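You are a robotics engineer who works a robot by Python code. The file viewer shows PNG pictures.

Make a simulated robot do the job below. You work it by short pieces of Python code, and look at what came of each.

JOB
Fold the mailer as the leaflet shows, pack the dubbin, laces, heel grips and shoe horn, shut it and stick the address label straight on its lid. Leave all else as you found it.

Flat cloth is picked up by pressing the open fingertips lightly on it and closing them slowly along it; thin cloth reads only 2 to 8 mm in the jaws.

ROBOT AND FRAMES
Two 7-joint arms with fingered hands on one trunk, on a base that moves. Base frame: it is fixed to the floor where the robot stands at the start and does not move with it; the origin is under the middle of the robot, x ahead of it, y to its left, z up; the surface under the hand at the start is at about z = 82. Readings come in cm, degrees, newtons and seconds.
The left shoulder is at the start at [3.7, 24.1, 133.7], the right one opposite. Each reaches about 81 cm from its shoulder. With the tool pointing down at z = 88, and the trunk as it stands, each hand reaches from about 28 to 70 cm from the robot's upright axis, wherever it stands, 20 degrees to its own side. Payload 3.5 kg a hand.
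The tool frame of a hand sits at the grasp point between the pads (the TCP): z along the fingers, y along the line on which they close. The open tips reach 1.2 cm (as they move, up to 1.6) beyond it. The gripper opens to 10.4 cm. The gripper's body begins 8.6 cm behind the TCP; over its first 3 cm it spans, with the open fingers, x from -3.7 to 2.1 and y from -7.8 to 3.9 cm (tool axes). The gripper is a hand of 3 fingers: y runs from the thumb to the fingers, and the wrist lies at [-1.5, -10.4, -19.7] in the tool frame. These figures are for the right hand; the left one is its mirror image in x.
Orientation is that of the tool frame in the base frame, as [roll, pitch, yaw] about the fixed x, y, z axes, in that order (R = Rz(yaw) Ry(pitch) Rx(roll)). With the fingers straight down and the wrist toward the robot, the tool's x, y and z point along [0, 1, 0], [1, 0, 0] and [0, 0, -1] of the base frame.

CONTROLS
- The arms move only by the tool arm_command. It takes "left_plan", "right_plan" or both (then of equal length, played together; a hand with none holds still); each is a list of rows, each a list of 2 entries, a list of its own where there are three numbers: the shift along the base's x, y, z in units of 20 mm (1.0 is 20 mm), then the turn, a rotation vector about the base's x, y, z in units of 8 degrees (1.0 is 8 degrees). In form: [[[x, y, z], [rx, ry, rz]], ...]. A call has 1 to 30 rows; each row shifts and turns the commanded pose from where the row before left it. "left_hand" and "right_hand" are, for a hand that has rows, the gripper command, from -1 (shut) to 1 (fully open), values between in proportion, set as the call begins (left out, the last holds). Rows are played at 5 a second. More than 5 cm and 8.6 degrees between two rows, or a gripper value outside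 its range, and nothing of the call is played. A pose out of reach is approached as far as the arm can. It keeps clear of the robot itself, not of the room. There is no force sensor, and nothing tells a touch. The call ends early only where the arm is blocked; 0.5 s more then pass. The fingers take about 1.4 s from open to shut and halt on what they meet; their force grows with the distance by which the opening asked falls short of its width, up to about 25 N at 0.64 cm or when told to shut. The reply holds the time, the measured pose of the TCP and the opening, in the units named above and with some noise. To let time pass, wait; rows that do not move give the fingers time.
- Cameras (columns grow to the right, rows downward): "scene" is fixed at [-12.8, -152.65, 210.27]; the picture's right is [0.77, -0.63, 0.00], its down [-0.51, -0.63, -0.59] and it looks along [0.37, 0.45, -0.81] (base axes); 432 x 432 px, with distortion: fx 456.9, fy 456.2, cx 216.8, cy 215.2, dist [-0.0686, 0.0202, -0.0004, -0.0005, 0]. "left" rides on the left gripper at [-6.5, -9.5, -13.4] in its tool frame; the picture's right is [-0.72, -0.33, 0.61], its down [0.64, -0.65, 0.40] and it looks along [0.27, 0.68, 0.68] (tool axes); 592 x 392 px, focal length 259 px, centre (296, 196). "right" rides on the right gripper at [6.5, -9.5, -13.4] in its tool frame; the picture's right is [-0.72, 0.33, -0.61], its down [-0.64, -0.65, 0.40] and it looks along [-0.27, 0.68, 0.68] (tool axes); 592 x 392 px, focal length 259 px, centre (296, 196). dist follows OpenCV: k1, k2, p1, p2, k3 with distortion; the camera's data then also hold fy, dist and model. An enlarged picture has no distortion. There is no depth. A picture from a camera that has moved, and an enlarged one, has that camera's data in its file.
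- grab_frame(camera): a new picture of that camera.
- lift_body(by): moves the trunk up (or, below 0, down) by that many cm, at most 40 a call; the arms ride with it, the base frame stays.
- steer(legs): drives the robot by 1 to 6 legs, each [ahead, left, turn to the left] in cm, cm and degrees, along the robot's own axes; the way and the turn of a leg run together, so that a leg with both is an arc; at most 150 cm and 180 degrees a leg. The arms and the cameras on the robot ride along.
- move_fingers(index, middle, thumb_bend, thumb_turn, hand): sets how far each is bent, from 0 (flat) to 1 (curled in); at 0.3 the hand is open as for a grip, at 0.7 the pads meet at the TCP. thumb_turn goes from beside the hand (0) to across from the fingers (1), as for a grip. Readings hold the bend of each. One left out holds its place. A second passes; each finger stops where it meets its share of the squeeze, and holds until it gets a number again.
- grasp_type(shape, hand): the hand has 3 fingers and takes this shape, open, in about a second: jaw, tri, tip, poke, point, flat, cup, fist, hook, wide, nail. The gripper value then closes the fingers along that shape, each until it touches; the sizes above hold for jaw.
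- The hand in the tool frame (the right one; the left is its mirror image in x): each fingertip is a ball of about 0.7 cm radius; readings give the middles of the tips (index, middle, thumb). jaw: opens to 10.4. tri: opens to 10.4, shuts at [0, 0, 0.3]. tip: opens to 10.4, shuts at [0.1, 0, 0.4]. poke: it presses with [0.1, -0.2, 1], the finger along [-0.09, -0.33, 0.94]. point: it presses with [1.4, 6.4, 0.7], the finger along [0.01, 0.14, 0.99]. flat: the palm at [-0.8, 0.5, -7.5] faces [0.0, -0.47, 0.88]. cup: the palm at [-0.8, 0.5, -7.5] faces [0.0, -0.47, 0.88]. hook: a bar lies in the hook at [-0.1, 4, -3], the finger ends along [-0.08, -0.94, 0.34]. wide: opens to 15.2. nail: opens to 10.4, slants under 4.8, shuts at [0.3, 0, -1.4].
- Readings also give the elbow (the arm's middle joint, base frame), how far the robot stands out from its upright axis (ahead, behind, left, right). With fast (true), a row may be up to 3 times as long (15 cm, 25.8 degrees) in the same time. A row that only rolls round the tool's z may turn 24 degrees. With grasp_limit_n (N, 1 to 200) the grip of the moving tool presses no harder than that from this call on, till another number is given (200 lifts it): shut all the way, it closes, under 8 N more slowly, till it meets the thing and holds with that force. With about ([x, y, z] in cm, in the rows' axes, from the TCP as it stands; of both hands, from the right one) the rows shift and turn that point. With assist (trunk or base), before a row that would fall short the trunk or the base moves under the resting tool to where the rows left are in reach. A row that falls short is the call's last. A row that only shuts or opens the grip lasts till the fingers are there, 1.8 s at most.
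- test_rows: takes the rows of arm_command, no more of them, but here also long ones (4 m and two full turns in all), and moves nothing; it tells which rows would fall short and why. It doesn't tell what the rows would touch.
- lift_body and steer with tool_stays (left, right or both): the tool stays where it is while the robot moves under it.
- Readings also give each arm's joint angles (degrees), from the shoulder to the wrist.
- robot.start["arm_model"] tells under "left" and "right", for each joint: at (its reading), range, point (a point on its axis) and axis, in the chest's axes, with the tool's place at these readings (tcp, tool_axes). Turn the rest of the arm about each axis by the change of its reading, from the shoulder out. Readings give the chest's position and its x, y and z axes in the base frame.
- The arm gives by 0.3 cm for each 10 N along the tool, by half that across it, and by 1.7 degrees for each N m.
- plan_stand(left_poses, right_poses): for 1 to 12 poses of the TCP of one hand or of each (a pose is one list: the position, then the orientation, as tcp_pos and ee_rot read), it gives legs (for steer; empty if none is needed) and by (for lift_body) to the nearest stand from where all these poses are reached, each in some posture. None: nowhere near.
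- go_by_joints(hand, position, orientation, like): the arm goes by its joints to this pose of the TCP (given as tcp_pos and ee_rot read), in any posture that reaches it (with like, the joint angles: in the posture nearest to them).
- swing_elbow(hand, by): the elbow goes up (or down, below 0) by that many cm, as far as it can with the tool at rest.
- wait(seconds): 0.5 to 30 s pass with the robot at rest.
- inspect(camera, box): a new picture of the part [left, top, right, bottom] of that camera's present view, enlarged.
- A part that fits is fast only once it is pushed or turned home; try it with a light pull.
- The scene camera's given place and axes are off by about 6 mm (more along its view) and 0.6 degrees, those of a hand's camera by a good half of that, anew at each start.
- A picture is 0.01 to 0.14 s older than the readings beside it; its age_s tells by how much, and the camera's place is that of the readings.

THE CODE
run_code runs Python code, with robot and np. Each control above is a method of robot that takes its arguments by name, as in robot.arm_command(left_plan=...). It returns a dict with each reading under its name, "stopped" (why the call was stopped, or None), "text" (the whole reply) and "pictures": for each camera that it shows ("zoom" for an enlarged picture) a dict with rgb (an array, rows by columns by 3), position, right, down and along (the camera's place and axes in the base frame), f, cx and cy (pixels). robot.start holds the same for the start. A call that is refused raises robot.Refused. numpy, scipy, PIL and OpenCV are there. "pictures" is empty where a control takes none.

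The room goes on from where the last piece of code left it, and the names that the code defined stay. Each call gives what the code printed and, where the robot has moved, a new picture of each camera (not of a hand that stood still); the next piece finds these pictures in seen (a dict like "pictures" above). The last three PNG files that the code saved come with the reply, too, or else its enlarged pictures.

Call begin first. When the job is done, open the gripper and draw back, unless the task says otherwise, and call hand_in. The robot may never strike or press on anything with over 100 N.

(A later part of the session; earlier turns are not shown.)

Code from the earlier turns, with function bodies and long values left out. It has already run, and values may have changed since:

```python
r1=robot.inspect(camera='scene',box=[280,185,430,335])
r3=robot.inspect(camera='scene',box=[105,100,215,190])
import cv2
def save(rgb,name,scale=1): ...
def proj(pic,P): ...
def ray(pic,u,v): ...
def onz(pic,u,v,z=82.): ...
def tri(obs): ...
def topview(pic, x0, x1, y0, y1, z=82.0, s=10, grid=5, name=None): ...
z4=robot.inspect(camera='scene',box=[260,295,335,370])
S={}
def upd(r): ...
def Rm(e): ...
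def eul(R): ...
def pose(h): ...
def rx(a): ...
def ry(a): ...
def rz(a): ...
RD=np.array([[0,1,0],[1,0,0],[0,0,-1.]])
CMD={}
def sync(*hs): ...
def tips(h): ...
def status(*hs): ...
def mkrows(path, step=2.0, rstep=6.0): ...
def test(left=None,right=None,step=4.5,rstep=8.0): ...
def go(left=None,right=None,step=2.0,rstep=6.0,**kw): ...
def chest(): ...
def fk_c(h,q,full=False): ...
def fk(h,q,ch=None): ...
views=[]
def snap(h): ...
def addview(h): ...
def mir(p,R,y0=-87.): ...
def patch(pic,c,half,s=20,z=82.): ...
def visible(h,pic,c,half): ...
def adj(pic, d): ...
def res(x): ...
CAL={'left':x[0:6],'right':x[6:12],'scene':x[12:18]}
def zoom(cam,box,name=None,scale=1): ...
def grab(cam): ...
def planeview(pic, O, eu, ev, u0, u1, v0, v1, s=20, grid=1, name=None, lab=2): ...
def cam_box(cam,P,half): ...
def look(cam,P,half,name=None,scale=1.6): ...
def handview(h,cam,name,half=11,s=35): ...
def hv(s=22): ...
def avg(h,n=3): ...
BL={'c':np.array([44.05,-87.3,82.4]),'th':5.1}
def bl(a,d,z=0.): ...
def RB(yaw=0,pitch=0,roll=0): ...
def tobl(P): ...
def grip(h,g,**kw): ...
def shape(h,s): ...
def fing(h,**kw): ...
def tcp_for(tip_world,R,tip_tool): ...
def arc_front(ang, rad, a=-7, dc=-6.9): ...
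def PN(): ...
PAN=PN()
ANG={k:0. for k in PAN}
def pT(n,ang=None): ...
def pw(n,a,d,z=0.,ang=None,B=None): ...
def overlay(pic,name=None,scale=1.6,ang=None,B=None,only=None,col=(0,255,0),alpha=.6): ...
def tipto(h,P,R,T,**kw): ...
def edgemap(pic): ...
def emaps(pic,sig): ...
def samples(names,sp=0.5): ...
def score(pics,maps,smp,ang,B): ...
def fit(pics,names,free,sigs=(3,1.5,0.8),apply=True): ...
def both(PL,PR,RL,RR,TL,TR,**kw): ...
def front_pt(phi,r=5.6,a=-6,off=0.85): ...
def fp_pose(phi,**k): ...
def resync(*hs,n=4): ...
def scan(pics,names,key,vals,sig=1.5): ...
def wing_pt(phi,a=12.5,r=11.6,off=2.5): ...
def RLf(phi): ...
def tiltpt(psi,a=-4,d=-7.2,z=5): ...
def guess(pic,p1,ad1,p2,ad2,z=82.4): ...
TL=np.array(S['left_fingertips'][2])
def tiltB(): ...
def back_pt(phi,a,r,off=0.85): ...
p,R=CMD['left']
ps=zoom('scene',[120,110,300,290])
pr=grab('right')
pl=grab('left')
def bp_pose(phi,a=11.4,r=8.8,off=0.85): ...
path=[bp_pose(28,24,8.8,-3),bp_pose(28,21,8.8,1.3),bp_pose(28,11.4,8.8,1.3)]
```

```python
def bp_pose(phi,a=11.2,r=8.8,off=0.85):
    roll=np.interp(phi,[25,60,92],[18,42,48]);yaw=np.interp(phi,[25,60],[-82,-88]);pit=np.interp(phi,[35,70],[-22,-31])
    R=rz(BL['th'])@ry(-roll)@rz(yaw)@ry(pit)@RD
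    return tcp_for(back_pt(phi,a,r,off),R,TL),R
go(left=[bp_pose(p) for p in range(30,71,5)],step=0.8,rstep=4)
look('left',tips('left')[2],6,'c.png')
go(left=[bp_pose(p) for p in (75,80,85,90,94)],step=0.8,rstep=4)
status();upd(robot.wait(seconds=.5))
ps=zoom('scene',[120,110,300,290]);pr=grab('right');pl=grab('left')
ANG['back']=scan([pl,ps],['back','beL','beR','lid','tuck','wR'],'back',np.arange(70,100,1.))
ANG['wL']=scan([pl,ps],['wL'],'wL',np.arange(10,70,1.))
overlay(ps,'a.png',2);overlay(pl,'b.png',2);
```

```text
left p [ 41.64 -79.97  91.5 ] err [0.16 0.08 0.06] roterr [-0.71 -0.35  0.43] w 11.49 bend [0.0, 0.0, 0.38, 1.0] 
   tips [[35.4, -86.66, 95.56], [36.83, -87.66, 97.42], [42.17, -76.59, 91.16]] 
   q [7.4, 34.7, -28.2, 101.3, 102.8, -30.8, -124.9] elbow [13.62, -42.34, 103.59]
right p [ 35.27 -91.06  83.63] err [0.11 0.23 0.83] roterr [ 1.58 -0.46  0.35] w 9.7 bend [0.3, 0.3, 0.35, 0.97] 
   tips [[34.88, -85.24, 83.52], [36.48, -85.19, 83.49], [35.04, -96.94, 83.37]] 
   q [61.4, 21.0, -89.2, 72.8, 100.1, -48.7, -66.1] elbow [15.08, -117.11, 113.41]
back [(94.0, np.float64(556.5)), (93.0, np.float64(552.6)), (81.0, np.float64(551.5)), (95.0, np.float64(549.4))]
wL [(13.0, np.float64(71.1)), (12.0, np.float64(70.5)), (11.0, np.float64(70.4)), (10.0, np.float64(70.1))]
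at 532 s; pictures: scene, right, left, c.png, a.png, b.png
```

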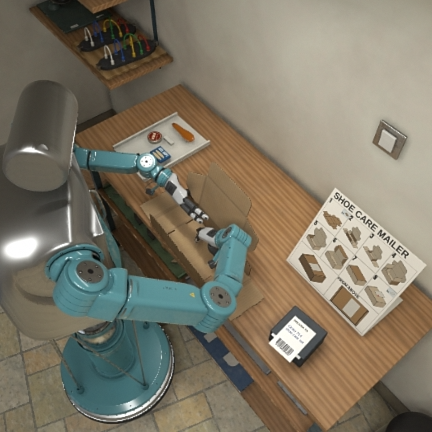

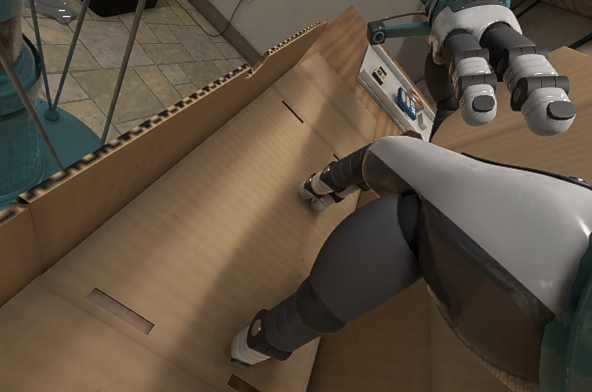

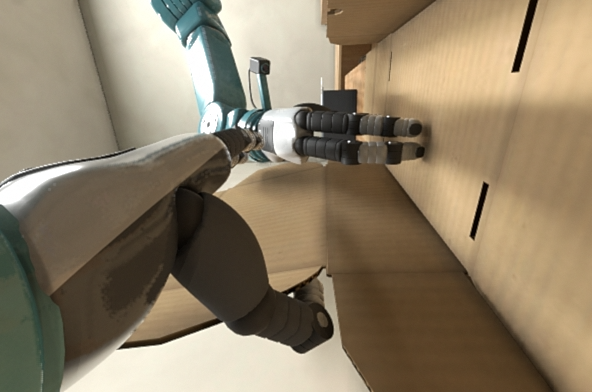

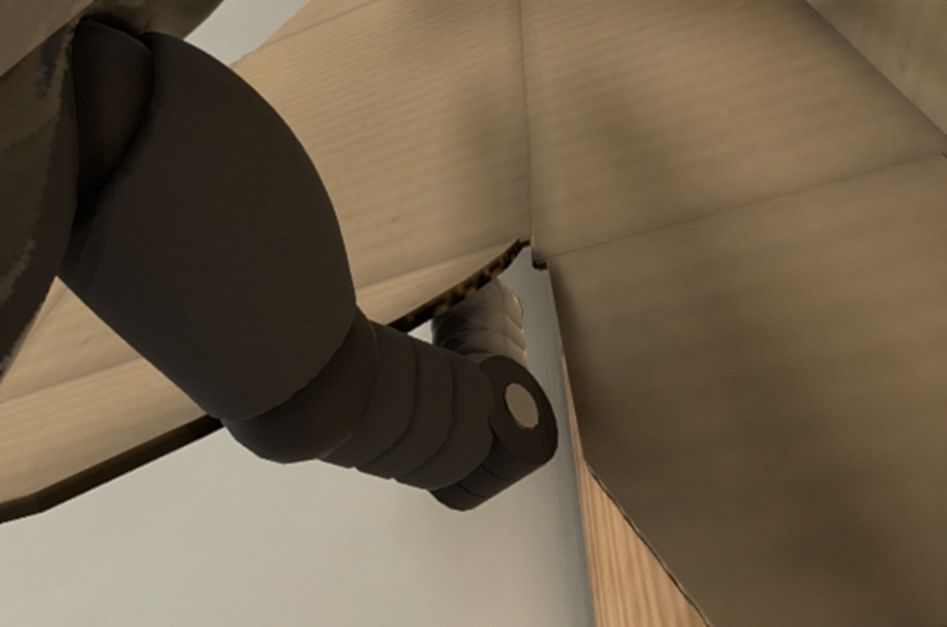

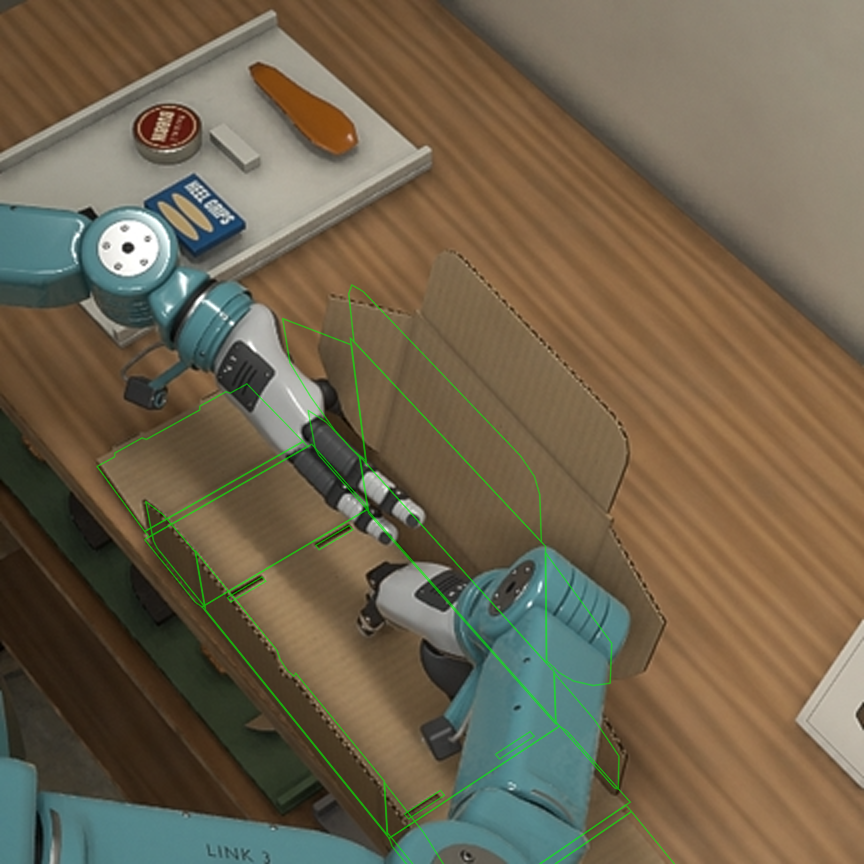

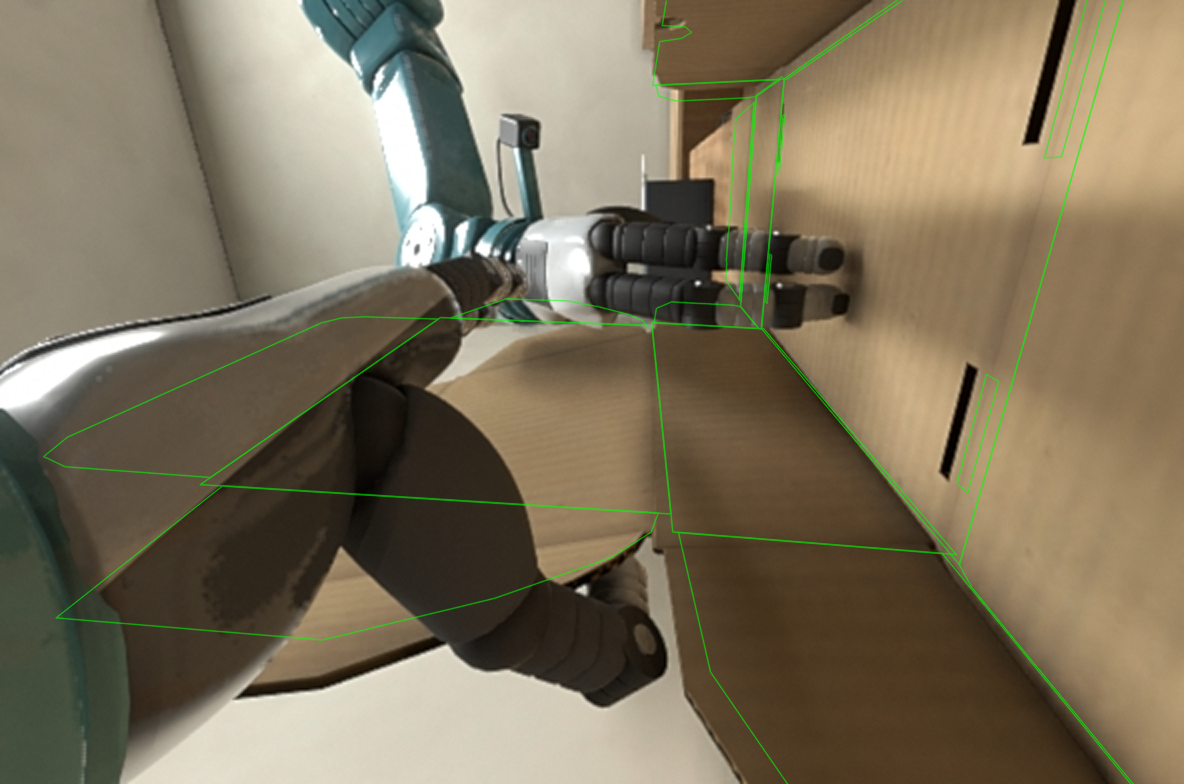

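```python
go(left=[bp_pose(p) for p in range(88,41,-5)],step=1,rstep=5)
go(left=bp_pose(43,22),step=1.5);go(left=(bl(32,6,16),RB(-75)))
upd(robot.wait(seconds=.5))
ps=zoom('scene',[120,110,300,290]);pr=grab('right');pl=grab('left')
ANG['wL']=20;ANG['lid']=0
ANG['back']=scan([pl,ps],['back','beL','beR','lid','tuck','wR'],'back',np.arange(30,70,1.))
ANG['wL']=scan([pl,ps],['wL'],'wL',np.arange(0,50,1.))
fit([pr,ps,pl],list(PAN),['x','y','th','back','lid','wL','beL'])
overlay(ps,'a.png',2);overlay(pl,'b.png',2);
```

```text
back [(42.0, np.float64(497.8)), (41.0, np.float64(495.7)), (43.0, np.float64(493.0)), (40.0, np.float64(487.9))]
wL [(27.0, np.float64(79.4)), (28.0, np.float64(79.4)), (26.0, np.float64(79.1)), (29.0, np.float64(79.0))]
fit [ 34.06 -87.58  82.4 ] -5.07 {'back': np.float64(47.4), 'lid': np.float64(-2.8), 'wL': np.float64(19.4), 'beL': np.float64(3.8)}
at 542 s; pictures: scene, left, a.png, b.png
```

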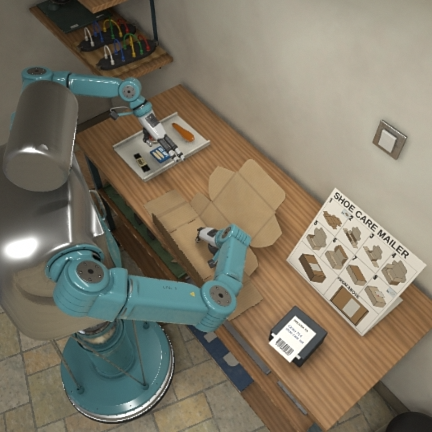

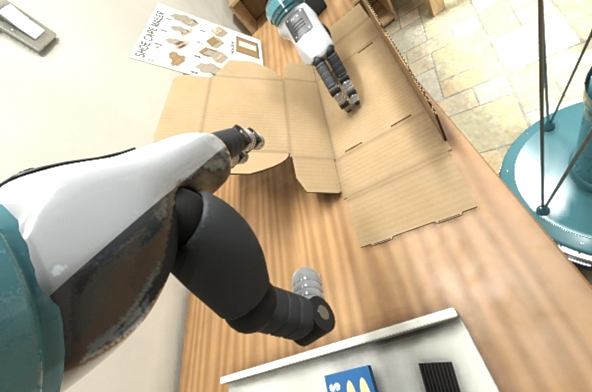

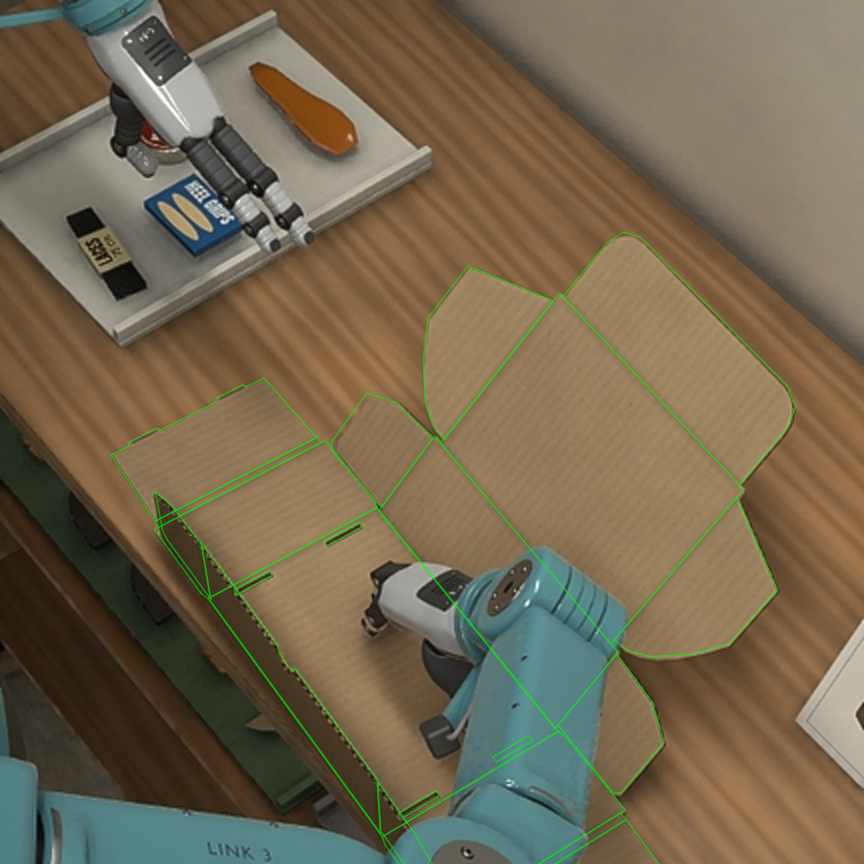

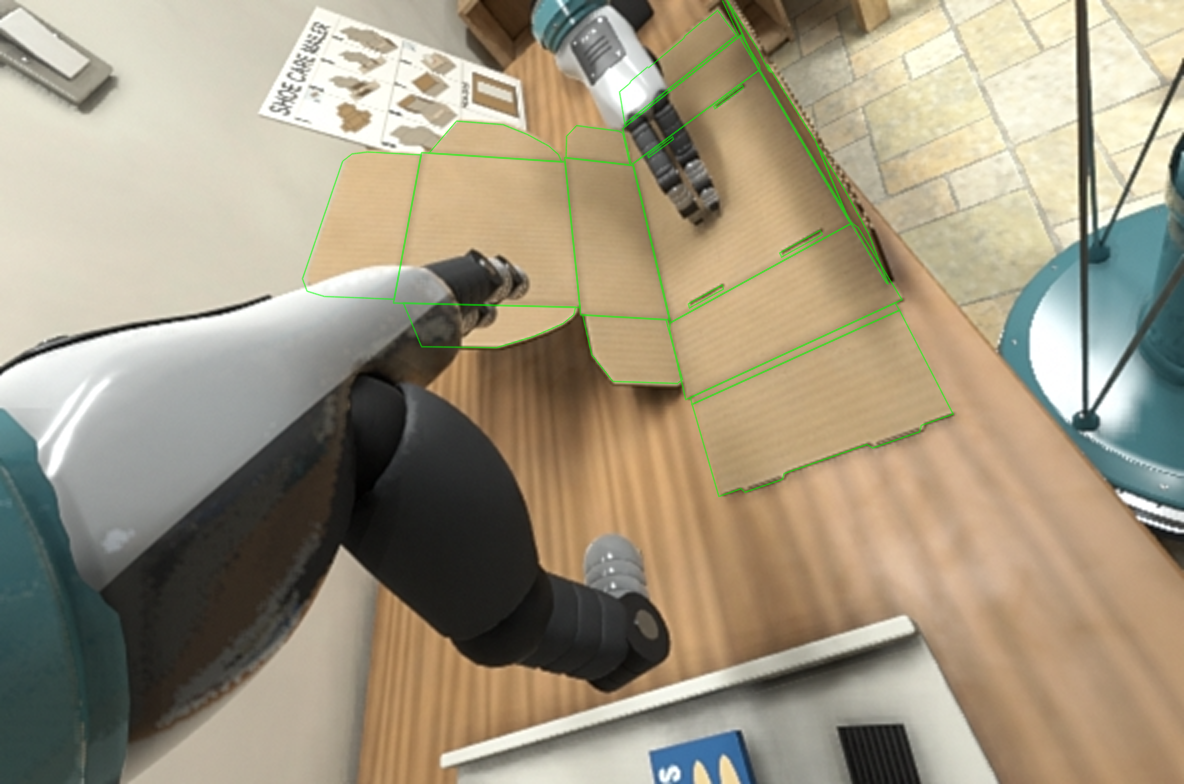

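```python
from matplotlib.path import Path as MPath
```

```text
Traceback (most recent call last):
  File "code58", line 2, in <module>
    from matplotlib.path import Path as MPath
ModuleNotFoundError: No module named 'matplotlib'
at 542 s; pictures: none, as the robot has not moved
```

```python
s0=adj(robot.start['pictures']['scene'],CAL['scene'])
r0=adj(robot.start['pictures']['right'],CAL['right'])
zt=adj(r3['pictures']['zoom'],CAL['scene']);zl=adj(z4['pictures']['zoom'],CAL['scene']);zf=adj(r1['pictures']['zoom'],CAL['scene'])
vl=adj(views[0][1],CAL['left'])
print('tray',tri([(zt,32,221),(r0,131,238)]),tri([(zt,284,88),(r0,269,101)]))
for uv in((152,348),(411,200)): print(onz(zt,*uv,84.3))
print('leaflet bottom',onz(zf,15,215,82.3),onz(zf,234,431,82.3))
print('leaflet top',tri([(zf,152,11),(adj(views[1][1],CAL['right']),390,94)]))
print('disp',tri([(zl,402/2,120/2),(adj(views[1][1],CAL['right']),291,344)]))
for uv in((128,400),(402,120),(770,430),(500,735)): print(onz(zl,uv[0]/2,uv[1]/2,88.5))
for uv in((100,505),(455,830),(718,548)): print(onz(zl,uv[0]/2,uv[1]/2,82.3))
```

```text
tray (array([ 36.5 , -30.36,  83.67]), [0.12252462726970494, 0.12252462726969993]) (array([ 67.36, -30.34,  83.87]), [0.1407254679015812, 0.14072546790157972])
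[ 36.09 -52.16  84.3 ]
[ 66.97 -52.21  84.3 ]
leaflet bottom [  52.99 -108.87   82.3 ] [  52.47 -141.82   82.3 ]
leaflet top (array([  67.52, -109.39,  108.65]), [0.026613423420864906, 0.02661342342088781])
disp (array([  41.67, -122.92,   85.24]), [1.1664510363703189, 1.1664510363703071])
[  30.85 -124.75   88.5 ]
[  41.49 -123.71   88.5 ]
[  42.65 -135.36   88.5 ]
[  31.99 -136.46   88.5 ]
[  30.55 -124.93   82.3 ]
[  31.68 -136.59   82.3 ]
[  42.07 -135.79   82.3 ]
at 542 s; pictures: none, as the robot has not moved
```

```python
def chain(base,tip,L,ratio,sgn):
    # planar 3-link in the plane of base->tip and tool y/z; returns 4 joints
    base=np.array(base,float);tip=np.array(tip,float);v=tip-base;D=np.linalg.norm(v);e=v/D
    n=np.cross([1.,0,0],e)*sgn;n/=np.linalg.norm(n)+1e-9
    def pts(b):
        a=np.array([0,b,b*(1+ratio)]);return np.vstack([[0,0],np.cumsum(np.c_[np.cos(a),np.sin(a)]*np.array(L)[:,None],0)])
    bs=np.linspace(0,1.9,96);ds=np.array([np.linalg.norm(pts(b)[-1]) for b in bs]);P=pts(bs[np.argmin(abs(ds-D))])
    an=np.arctan2(P[-1,1],P[-1,0]);P=P@np.array([[np.cos(an),-np.sin(an)],[np.sin(an),np.cos(an)]])*D/np.linalg.norm(P[-1])
    return base+P[:,:1]*e+P[:,1:]*n
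def handmodel(h,T=None):
    T=np.array(S[h+'_fingertips'] if T is None else T,float).copy(); m=np.array([1 if h=='right' else -1,1,1.]);T*=m
    out=[]
    def caps(J,rad,lab):
        for i in range(3):
            k=int(np.ceil(np.linalg.norm(J[i+1]-J[i])/0.7))
            for t in np.arange(k)/k: out.append((J[i]+(J[i+1]-J[i])*t,rad[i],lab+str(i)))
        out.append((J[3],0.7,lab+'tip'))
    caps(chain([1.0,3.6,-8.2],T[0],[4.7,2.5,1.8],0.7,1),[1.0,.85,.72],'i')
    caps(chain([-1.1,3.8,-8.3],T[1],[5.0,2.7,1.9],0.7,1),[1.0,.85,.72],'m')
    caps(chain([1.0,-1.7,-10.2],T[2],[5.1,3.4,2.3],2.2,-1),[1.4,.95,.72],'t')
    for t in np.linspace(0,1,7):
        for x in(-1.1,0.6): out.append((np.array([x,3.2,-8.9])*(1-t)+np.array([x-.5,-4,-11.8])*t,1.4+t*0.9,'palm'))
    out.append((np.array([-1.5,-6.2,-13.8]),3.4,'flange'));out.append((np.array([-1.5,-8,-16.4]),3.4,'flange'))
    out.append((np.array([-1.5,-10.4,-19.7]),4.8,'wrist'));out.append((np.array([6.6,-10.2,-14.2]),2.1,'cam'));out.append((np.array([3.2,-8.6,-14.8]),0.8,'cam'))
    return np.array([o[0] for o in out])*m,np.array([o[1] for o in out]),[o[2] for o in out]
def polydist(Q,poly):
    poly=np.array(poly,float);A=poly;Bq=np.roll(poly,-1,0);E=Bq-A
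    t=np.clip(np.einsum('nmk,mk->nm',Q[:,None]-A,E)/(E*E).sum(1),0,1)
    d=np.linalg.norm(Q[:,None]-(A+t[...,None]*E),axis=2).min(1)
    c=((A[:,1]>Q[:,1:2])!=(Bq[:,1]>Q[:,1:2]))&(Q[:,0:1]<A[:,0]+(Q[:,1:2]-A[:,1])*E[:,0]/np.where(E[:,1]==0,1e-9,E[:,1]))
    return np.where(c.sum(1)%2==1,0,d)
def boxd(W,lo,hi): return np.linalg.norm(np.maximum(np.maximum(np.array(lo)-W,W-np.array(hi)),0),axis=1)
def clear(hm,p,R,ang=None,thr=0.8,show=True,ret=False):
    C,rad,lab=hm;W=p+C@R.T;Lc=(W-BL['c'])@rz(BL['th']);res={}
    for n,(par,hg,poly) in PAN.items():
        if n.startswith('slot'): continue
        Rp,t=pT(n,ang);Q=(Lc-t)@Rp
        res[n]=np.hypot(polydist(Q[:,[1,0]],poly),Q[:,2]+0.07)-0.07-rad
    res['TABLE']=boxd(W,[26.4,-153,78],[80,-15,82.25])-rad
    res['TRAY']=boxd(W,[36.2,-52.6,82],[67.4,-30,85.2])-rad
    res['DISP']=boxd(W,[28,-137,82],[43,-123.5,88.7])-rad
    res['WALL']=79.5-W[:,0]-rad
    u=np.array([14.6,0,26.35]);Lu=np.linalg.norm(u);u/=Lu;V=W-[52.9,0,82.3];s=V@u;nn=V@np.array([-u[2],0,u[0]])
    res['LEAF']=np.linalg.norm(np.c_[np.maximum(np.maximum(-s,s-Lu),0),np.maximum(nn,0),np.maximum(W[:,1]+108.9,0)],axis=1)-rad
    o={}
    for n,d in res.items():
        for l in set(lab):
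            v=d[[i for i,x in enumerate(lab) if x==l]].min()
            if v<thr: o[(n,l)]=round(float(v),2)
    if ret: return res
    return ' '.join(f'{k[0]}-{k[1]}:{v}' for k,v in sorted(o.items(),key=lambda kv:kv[1])[:9])
def drawhand(pic,h,name,scale=2):
    C,rad,lab=handmodel(h);p,R=pose(h);W=p+C@R.T;im=cv2.resize(pic['rgb'],None,fx=scale,fy=scale,interpolation=cv2.INTER_CUBIC)
    for w,r_ in zip(W,rad):
        uv=proj(pic,w)*scale;d=(w-pic['position'])@pic['along'];cv2.circle(im,(int(uv[0]),int(uv[1])),int(r_/d*pic['f']*scale),(255,0,0),1)
    save(im,name)
drawhand(ps,'left','a.png');drawhand(ps,'right','b.png');drawhand(pl,'right','c.png')
print(clear(handmodel('right'),*pose('right')))
```

```text
floor-mtip:0.01 floor-ttip:0.1 floor-itip:0.13 TABLE-mtip:0.16 TABLE-ttip:0.25 TABLE-itip:0.28 floor-m2:0.59 floor-t2:0.63 floor-i2:0.7
at 542 s; pictures: a.png, b.png, c.png
```

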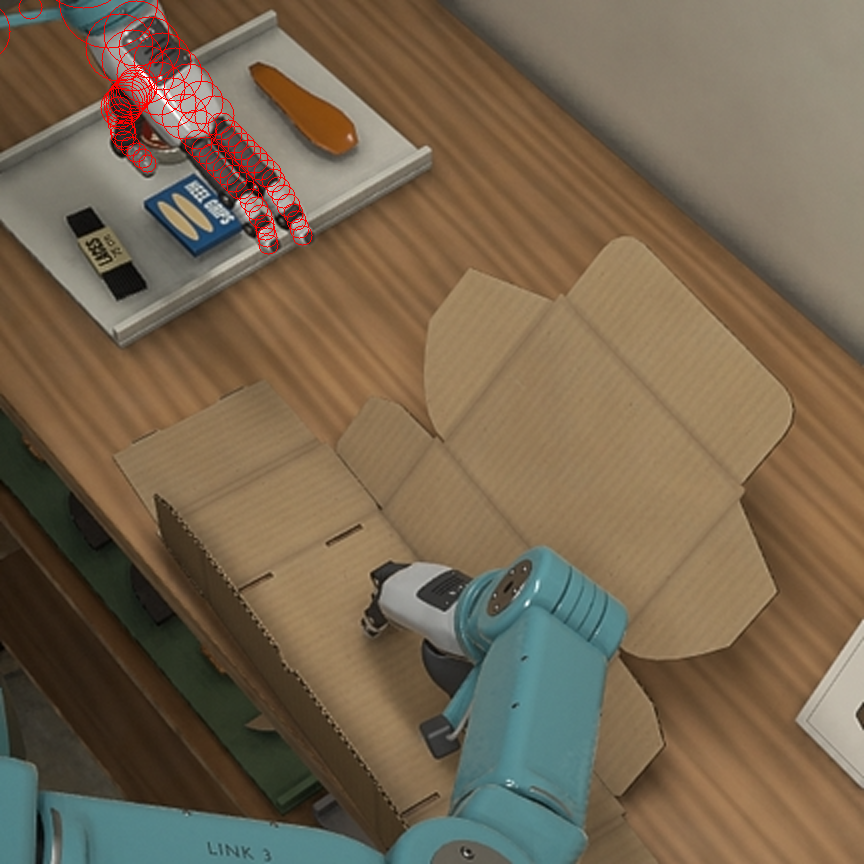

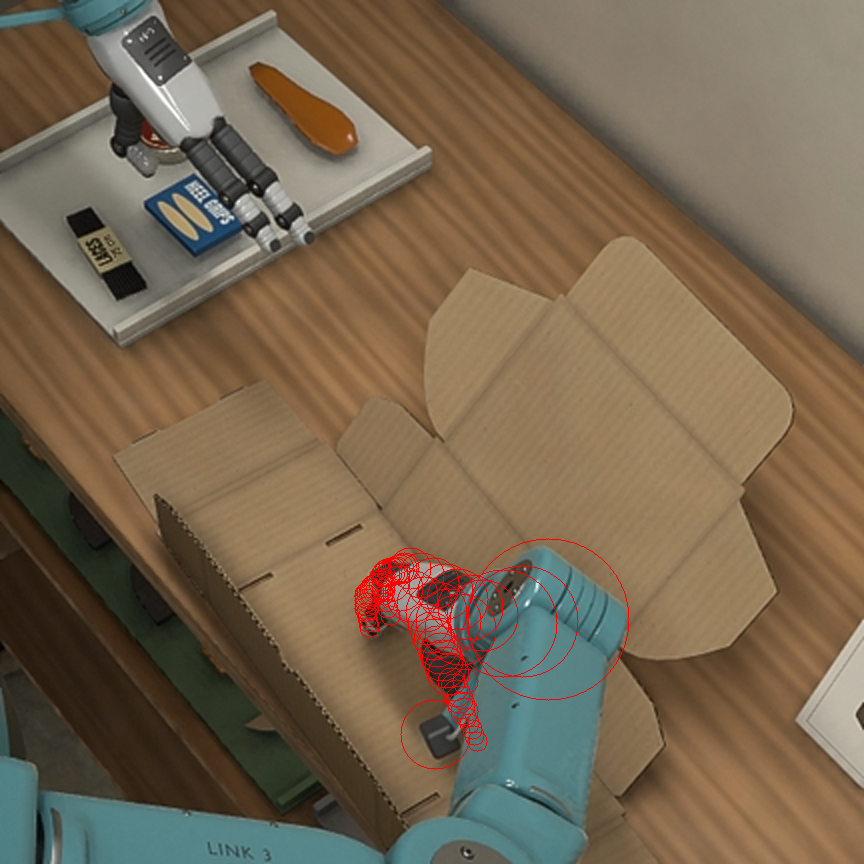

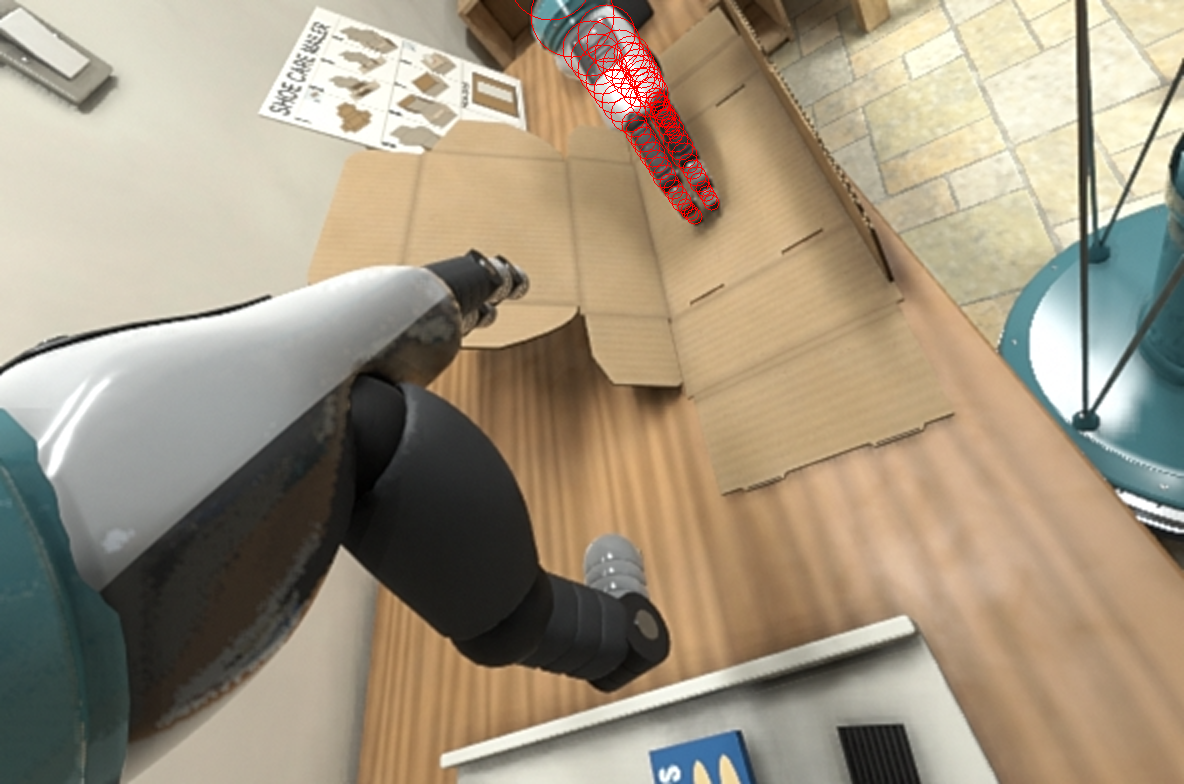

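```python
print(chain([1.0,3.6,-8.2],[0.6,5.9,0.35],[4.7,2.5,1.8],0.7,1),chain([1.0,-1.7,-10.2],[0.07,-2.89,-1.46],[5.1,3.4,2.3],2.2,-1))
go(right=(CMD['right'][0]+[0,0,3],None),step=1);go(right=(CMD['right'][0]+[-1,-3,9],None))
go(right=([33,-98,97],RD))
shape('left','jaw')
go(left=([36,-70,102],RD))
upd(robot.steer(legs=[[-4,-9,15]],tool_stays='both'));resync('left','right');print(S['robot x, y, heading'],S['chest position'])
pl,pr=grab('left'),grab('right');ps=zoom('scene',[120,110,300,290])
fit([pr,ps,pl],list(PAN),['x','y','th','back','front'])
overlay(pl,'a.png',2);overlay(pr,'b.png',2);
```

```text
[[ 1.    3.6  -8.2 ]
 [ 0.79  5.53 -3.92]
 [ 0.68  5.93 -1.45]
 [ 0.6   5.9   0.35]] [[  1.    -1.7  -10.2 ]
 [  0.52  -4.52  -6.02]
 [  0.17  -4.82  -2.67]
 [  0.07  -2.89  -1.46]]
[-10.14, -87.3, 0.2] [-7.56, -87.36, 129.02]
fit [ 33.99 -87.54  82.4 ] -5.29 {'back': np.float64(47.5), 'front': np.float64(89.9)}
at 560 s; pictures: scene, right, left, a.png, b.png
```

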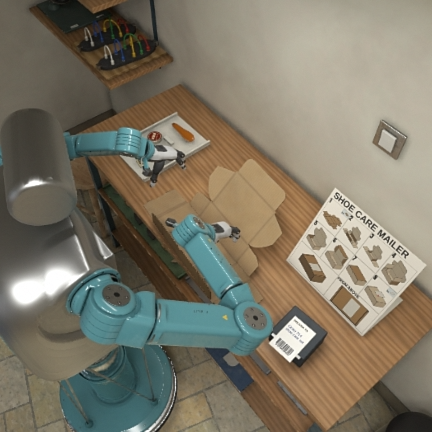

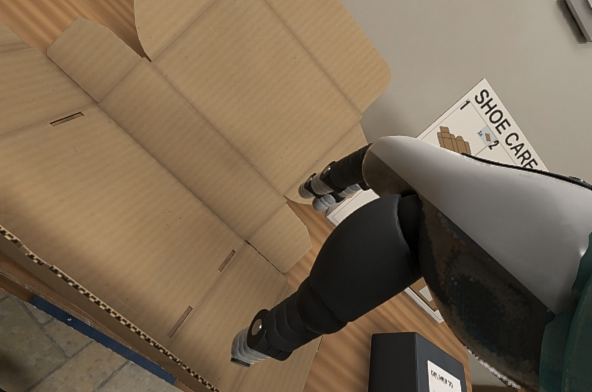

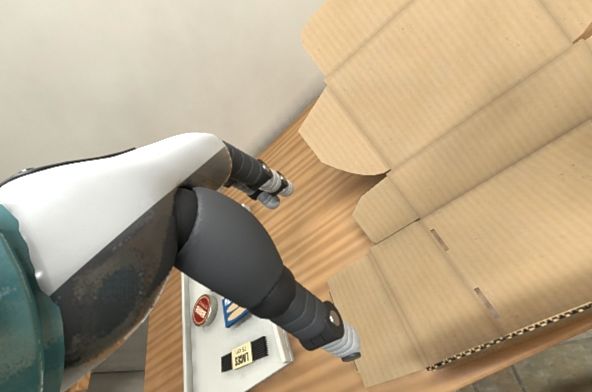

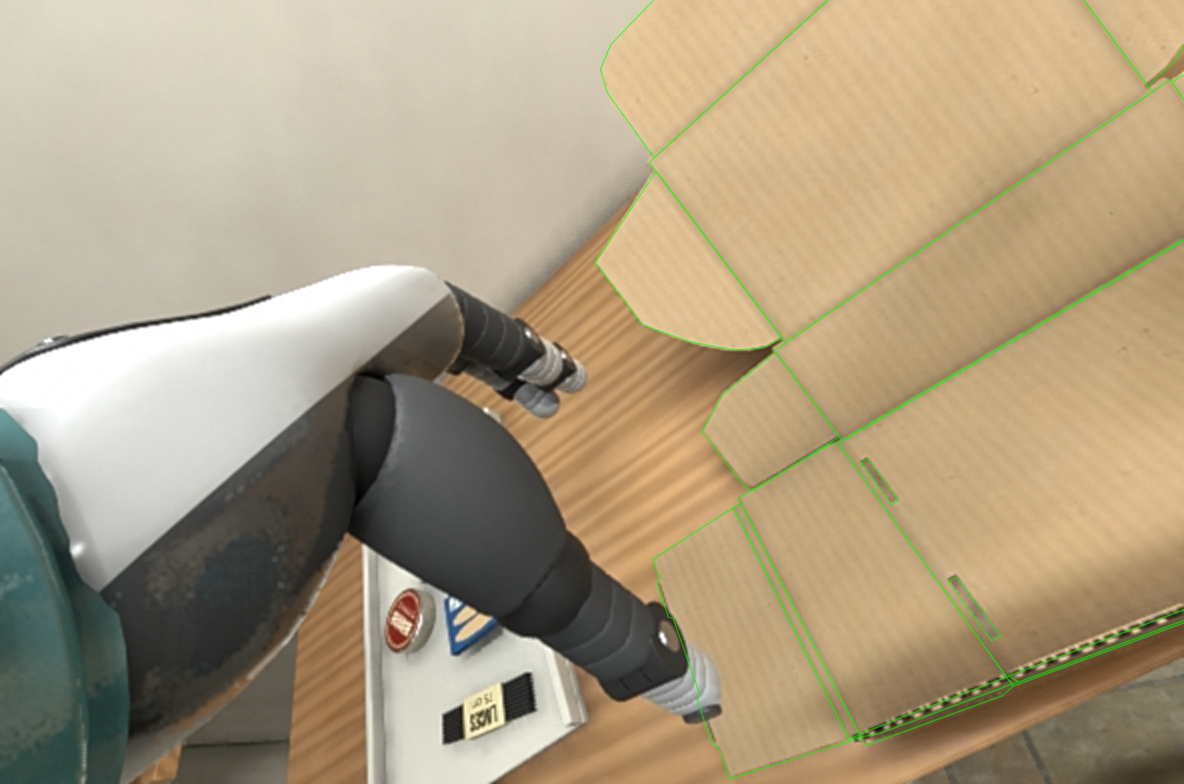

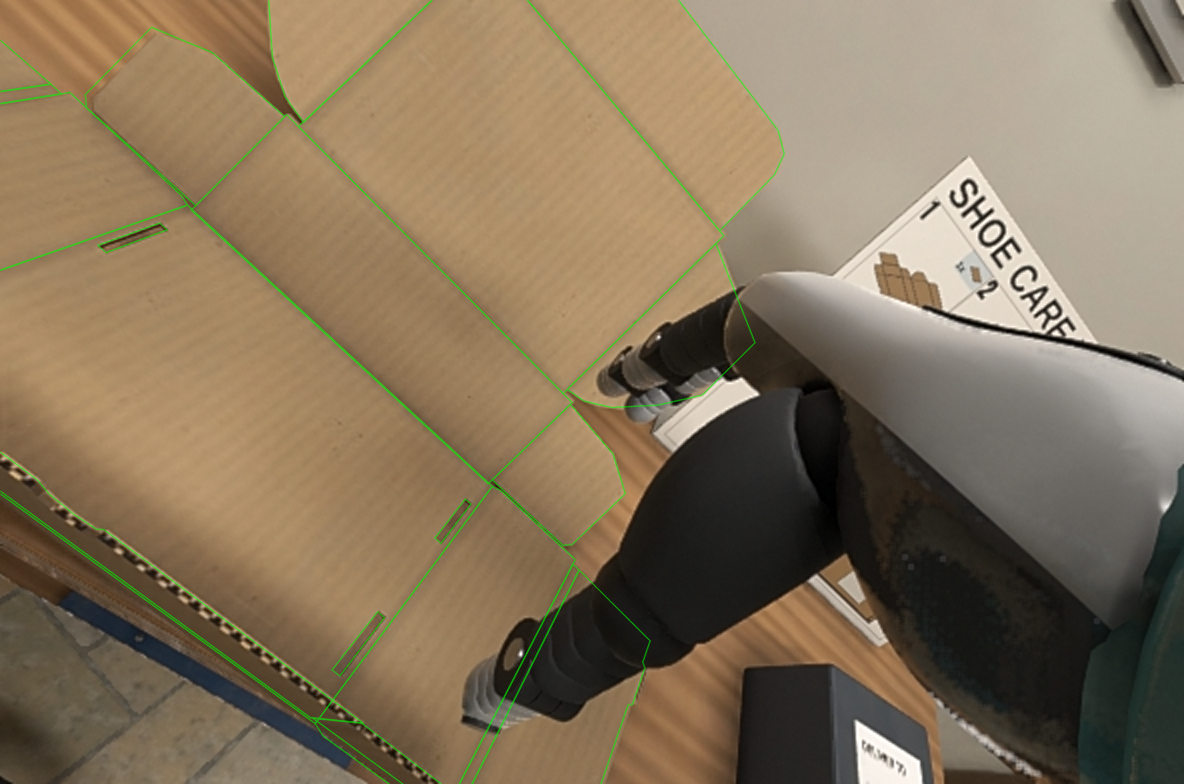

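```python
HM={h:handmodel(h) for h in('left','right')}
TT={h:np.array(S[h+'_fingertips'][2]) for h in('left','right')}
def pushpose(h,B,gap=0.,z=1.5):
    s=1 if h=='left' else -1
    R=rz(B['th']-s*15)@ry(-32)@RD
    P=B['c']+rz(B['th'])@np.array([-7.25-0.7-gap,s*9.3,z]);return tcp_for(P,R,TT[h]),R
for h in HM: print(h,clear(HM[h],*pushpose(h,BL)))
Bt={'c':np.array([36.3,-87.5,82.4]),'th':3.}
pre={h:pushpose(h,BL,1.5) for h in HM}
up={h:(pre[h][0]+[0,0,11],pre[h][1]) for h in HM}
print(test(left=[up['left'],pre['left'],pushpose('left',Bt)],right=[up['right'],pre['right'],pushpose('right',Bt)]))
for h in HM:
    for t in np.linspace(0,1,5): print(h,t,clear(HM[h],up[h][0]*(1-t)+pre[h][0]*t,pre[h][1],thr=.4))
```

```text
left front-ttip:0.08 front-t2:0.16 front-t1:0.36 front-t0:0.7
right front-ttip:0.08 front-t2:0.17 front-t1:0.37 front-t0:0.71
every row is in reach
left fingertips at the last pose, as now bent (base frame): [[37.6, -81.3, 90.1], [38.1, -79.7, 90.1], [27.9, -78.8, 84.0]]
right fingertips at the last pose, as now bent (base frame): [[38.2, -93.6, 89.9], [38.8, -95.2, 89.9], [28.8, -97.3, 83.9]]
left 0.0 
left 0.25 
left 0.5 
left 0.75 
left 1.0 
right 0.0 
right 0.25 
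right 0.5 
right 0.75 
right 1.0
at 562 s; pictures: scene
```

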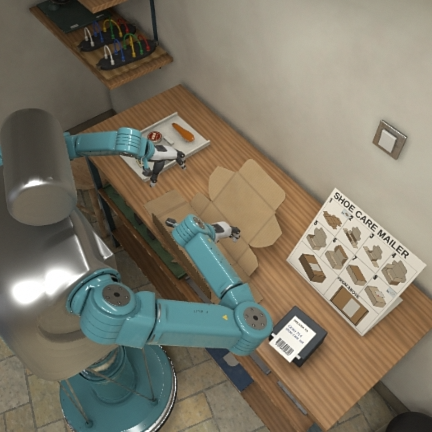

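```python
go(left=[up['left'],pre['left']],right=[up['right'],pre['right']])
go(left=pushpose('left',Bt),right=pushpose('right',Bt),step=0.7)
e={h:pushpose(h,Bt,1.5) for h in HM}
go(left=[e['left'],(e['left'][0]+[0,0,11],None)],right=[e['right'],(e['right'][0]+[0,0,11],None)])
go(left=([36,-68,102],RD),right=([35,-105,101],RD))
upd(robot.wait(seconds=.5))
BL.update(c=Bt['c'].copy(),th=3.)
pl,pr=grab('left'),grab('right');ps=zoom('scene',[120,110,300,290])
fit([pr,ps,pl],list(PAN),['x','y','th','back','front','beL'])
overlay(pl,'a.png',2);overlay(pr,'b.png',2)
shape('left','point');upd(robot.wait(seconds=2));TP=np.array(S['left_fingertips']);print(TP)
```

```text
fit [ 36.55 -87.88  82.4 ] 3.1 {'back': np.float64(48.1), 'front': np.float64(89.3), 'beL': np.float64(4.9)}
[[-1.34  6.34 -0.03]
 [ 1.02 -0.65 -5.69]
 [-1.81  3.09 -2.71]]
at 580 s; pictures: scene, right, left, a.png, b.png
```

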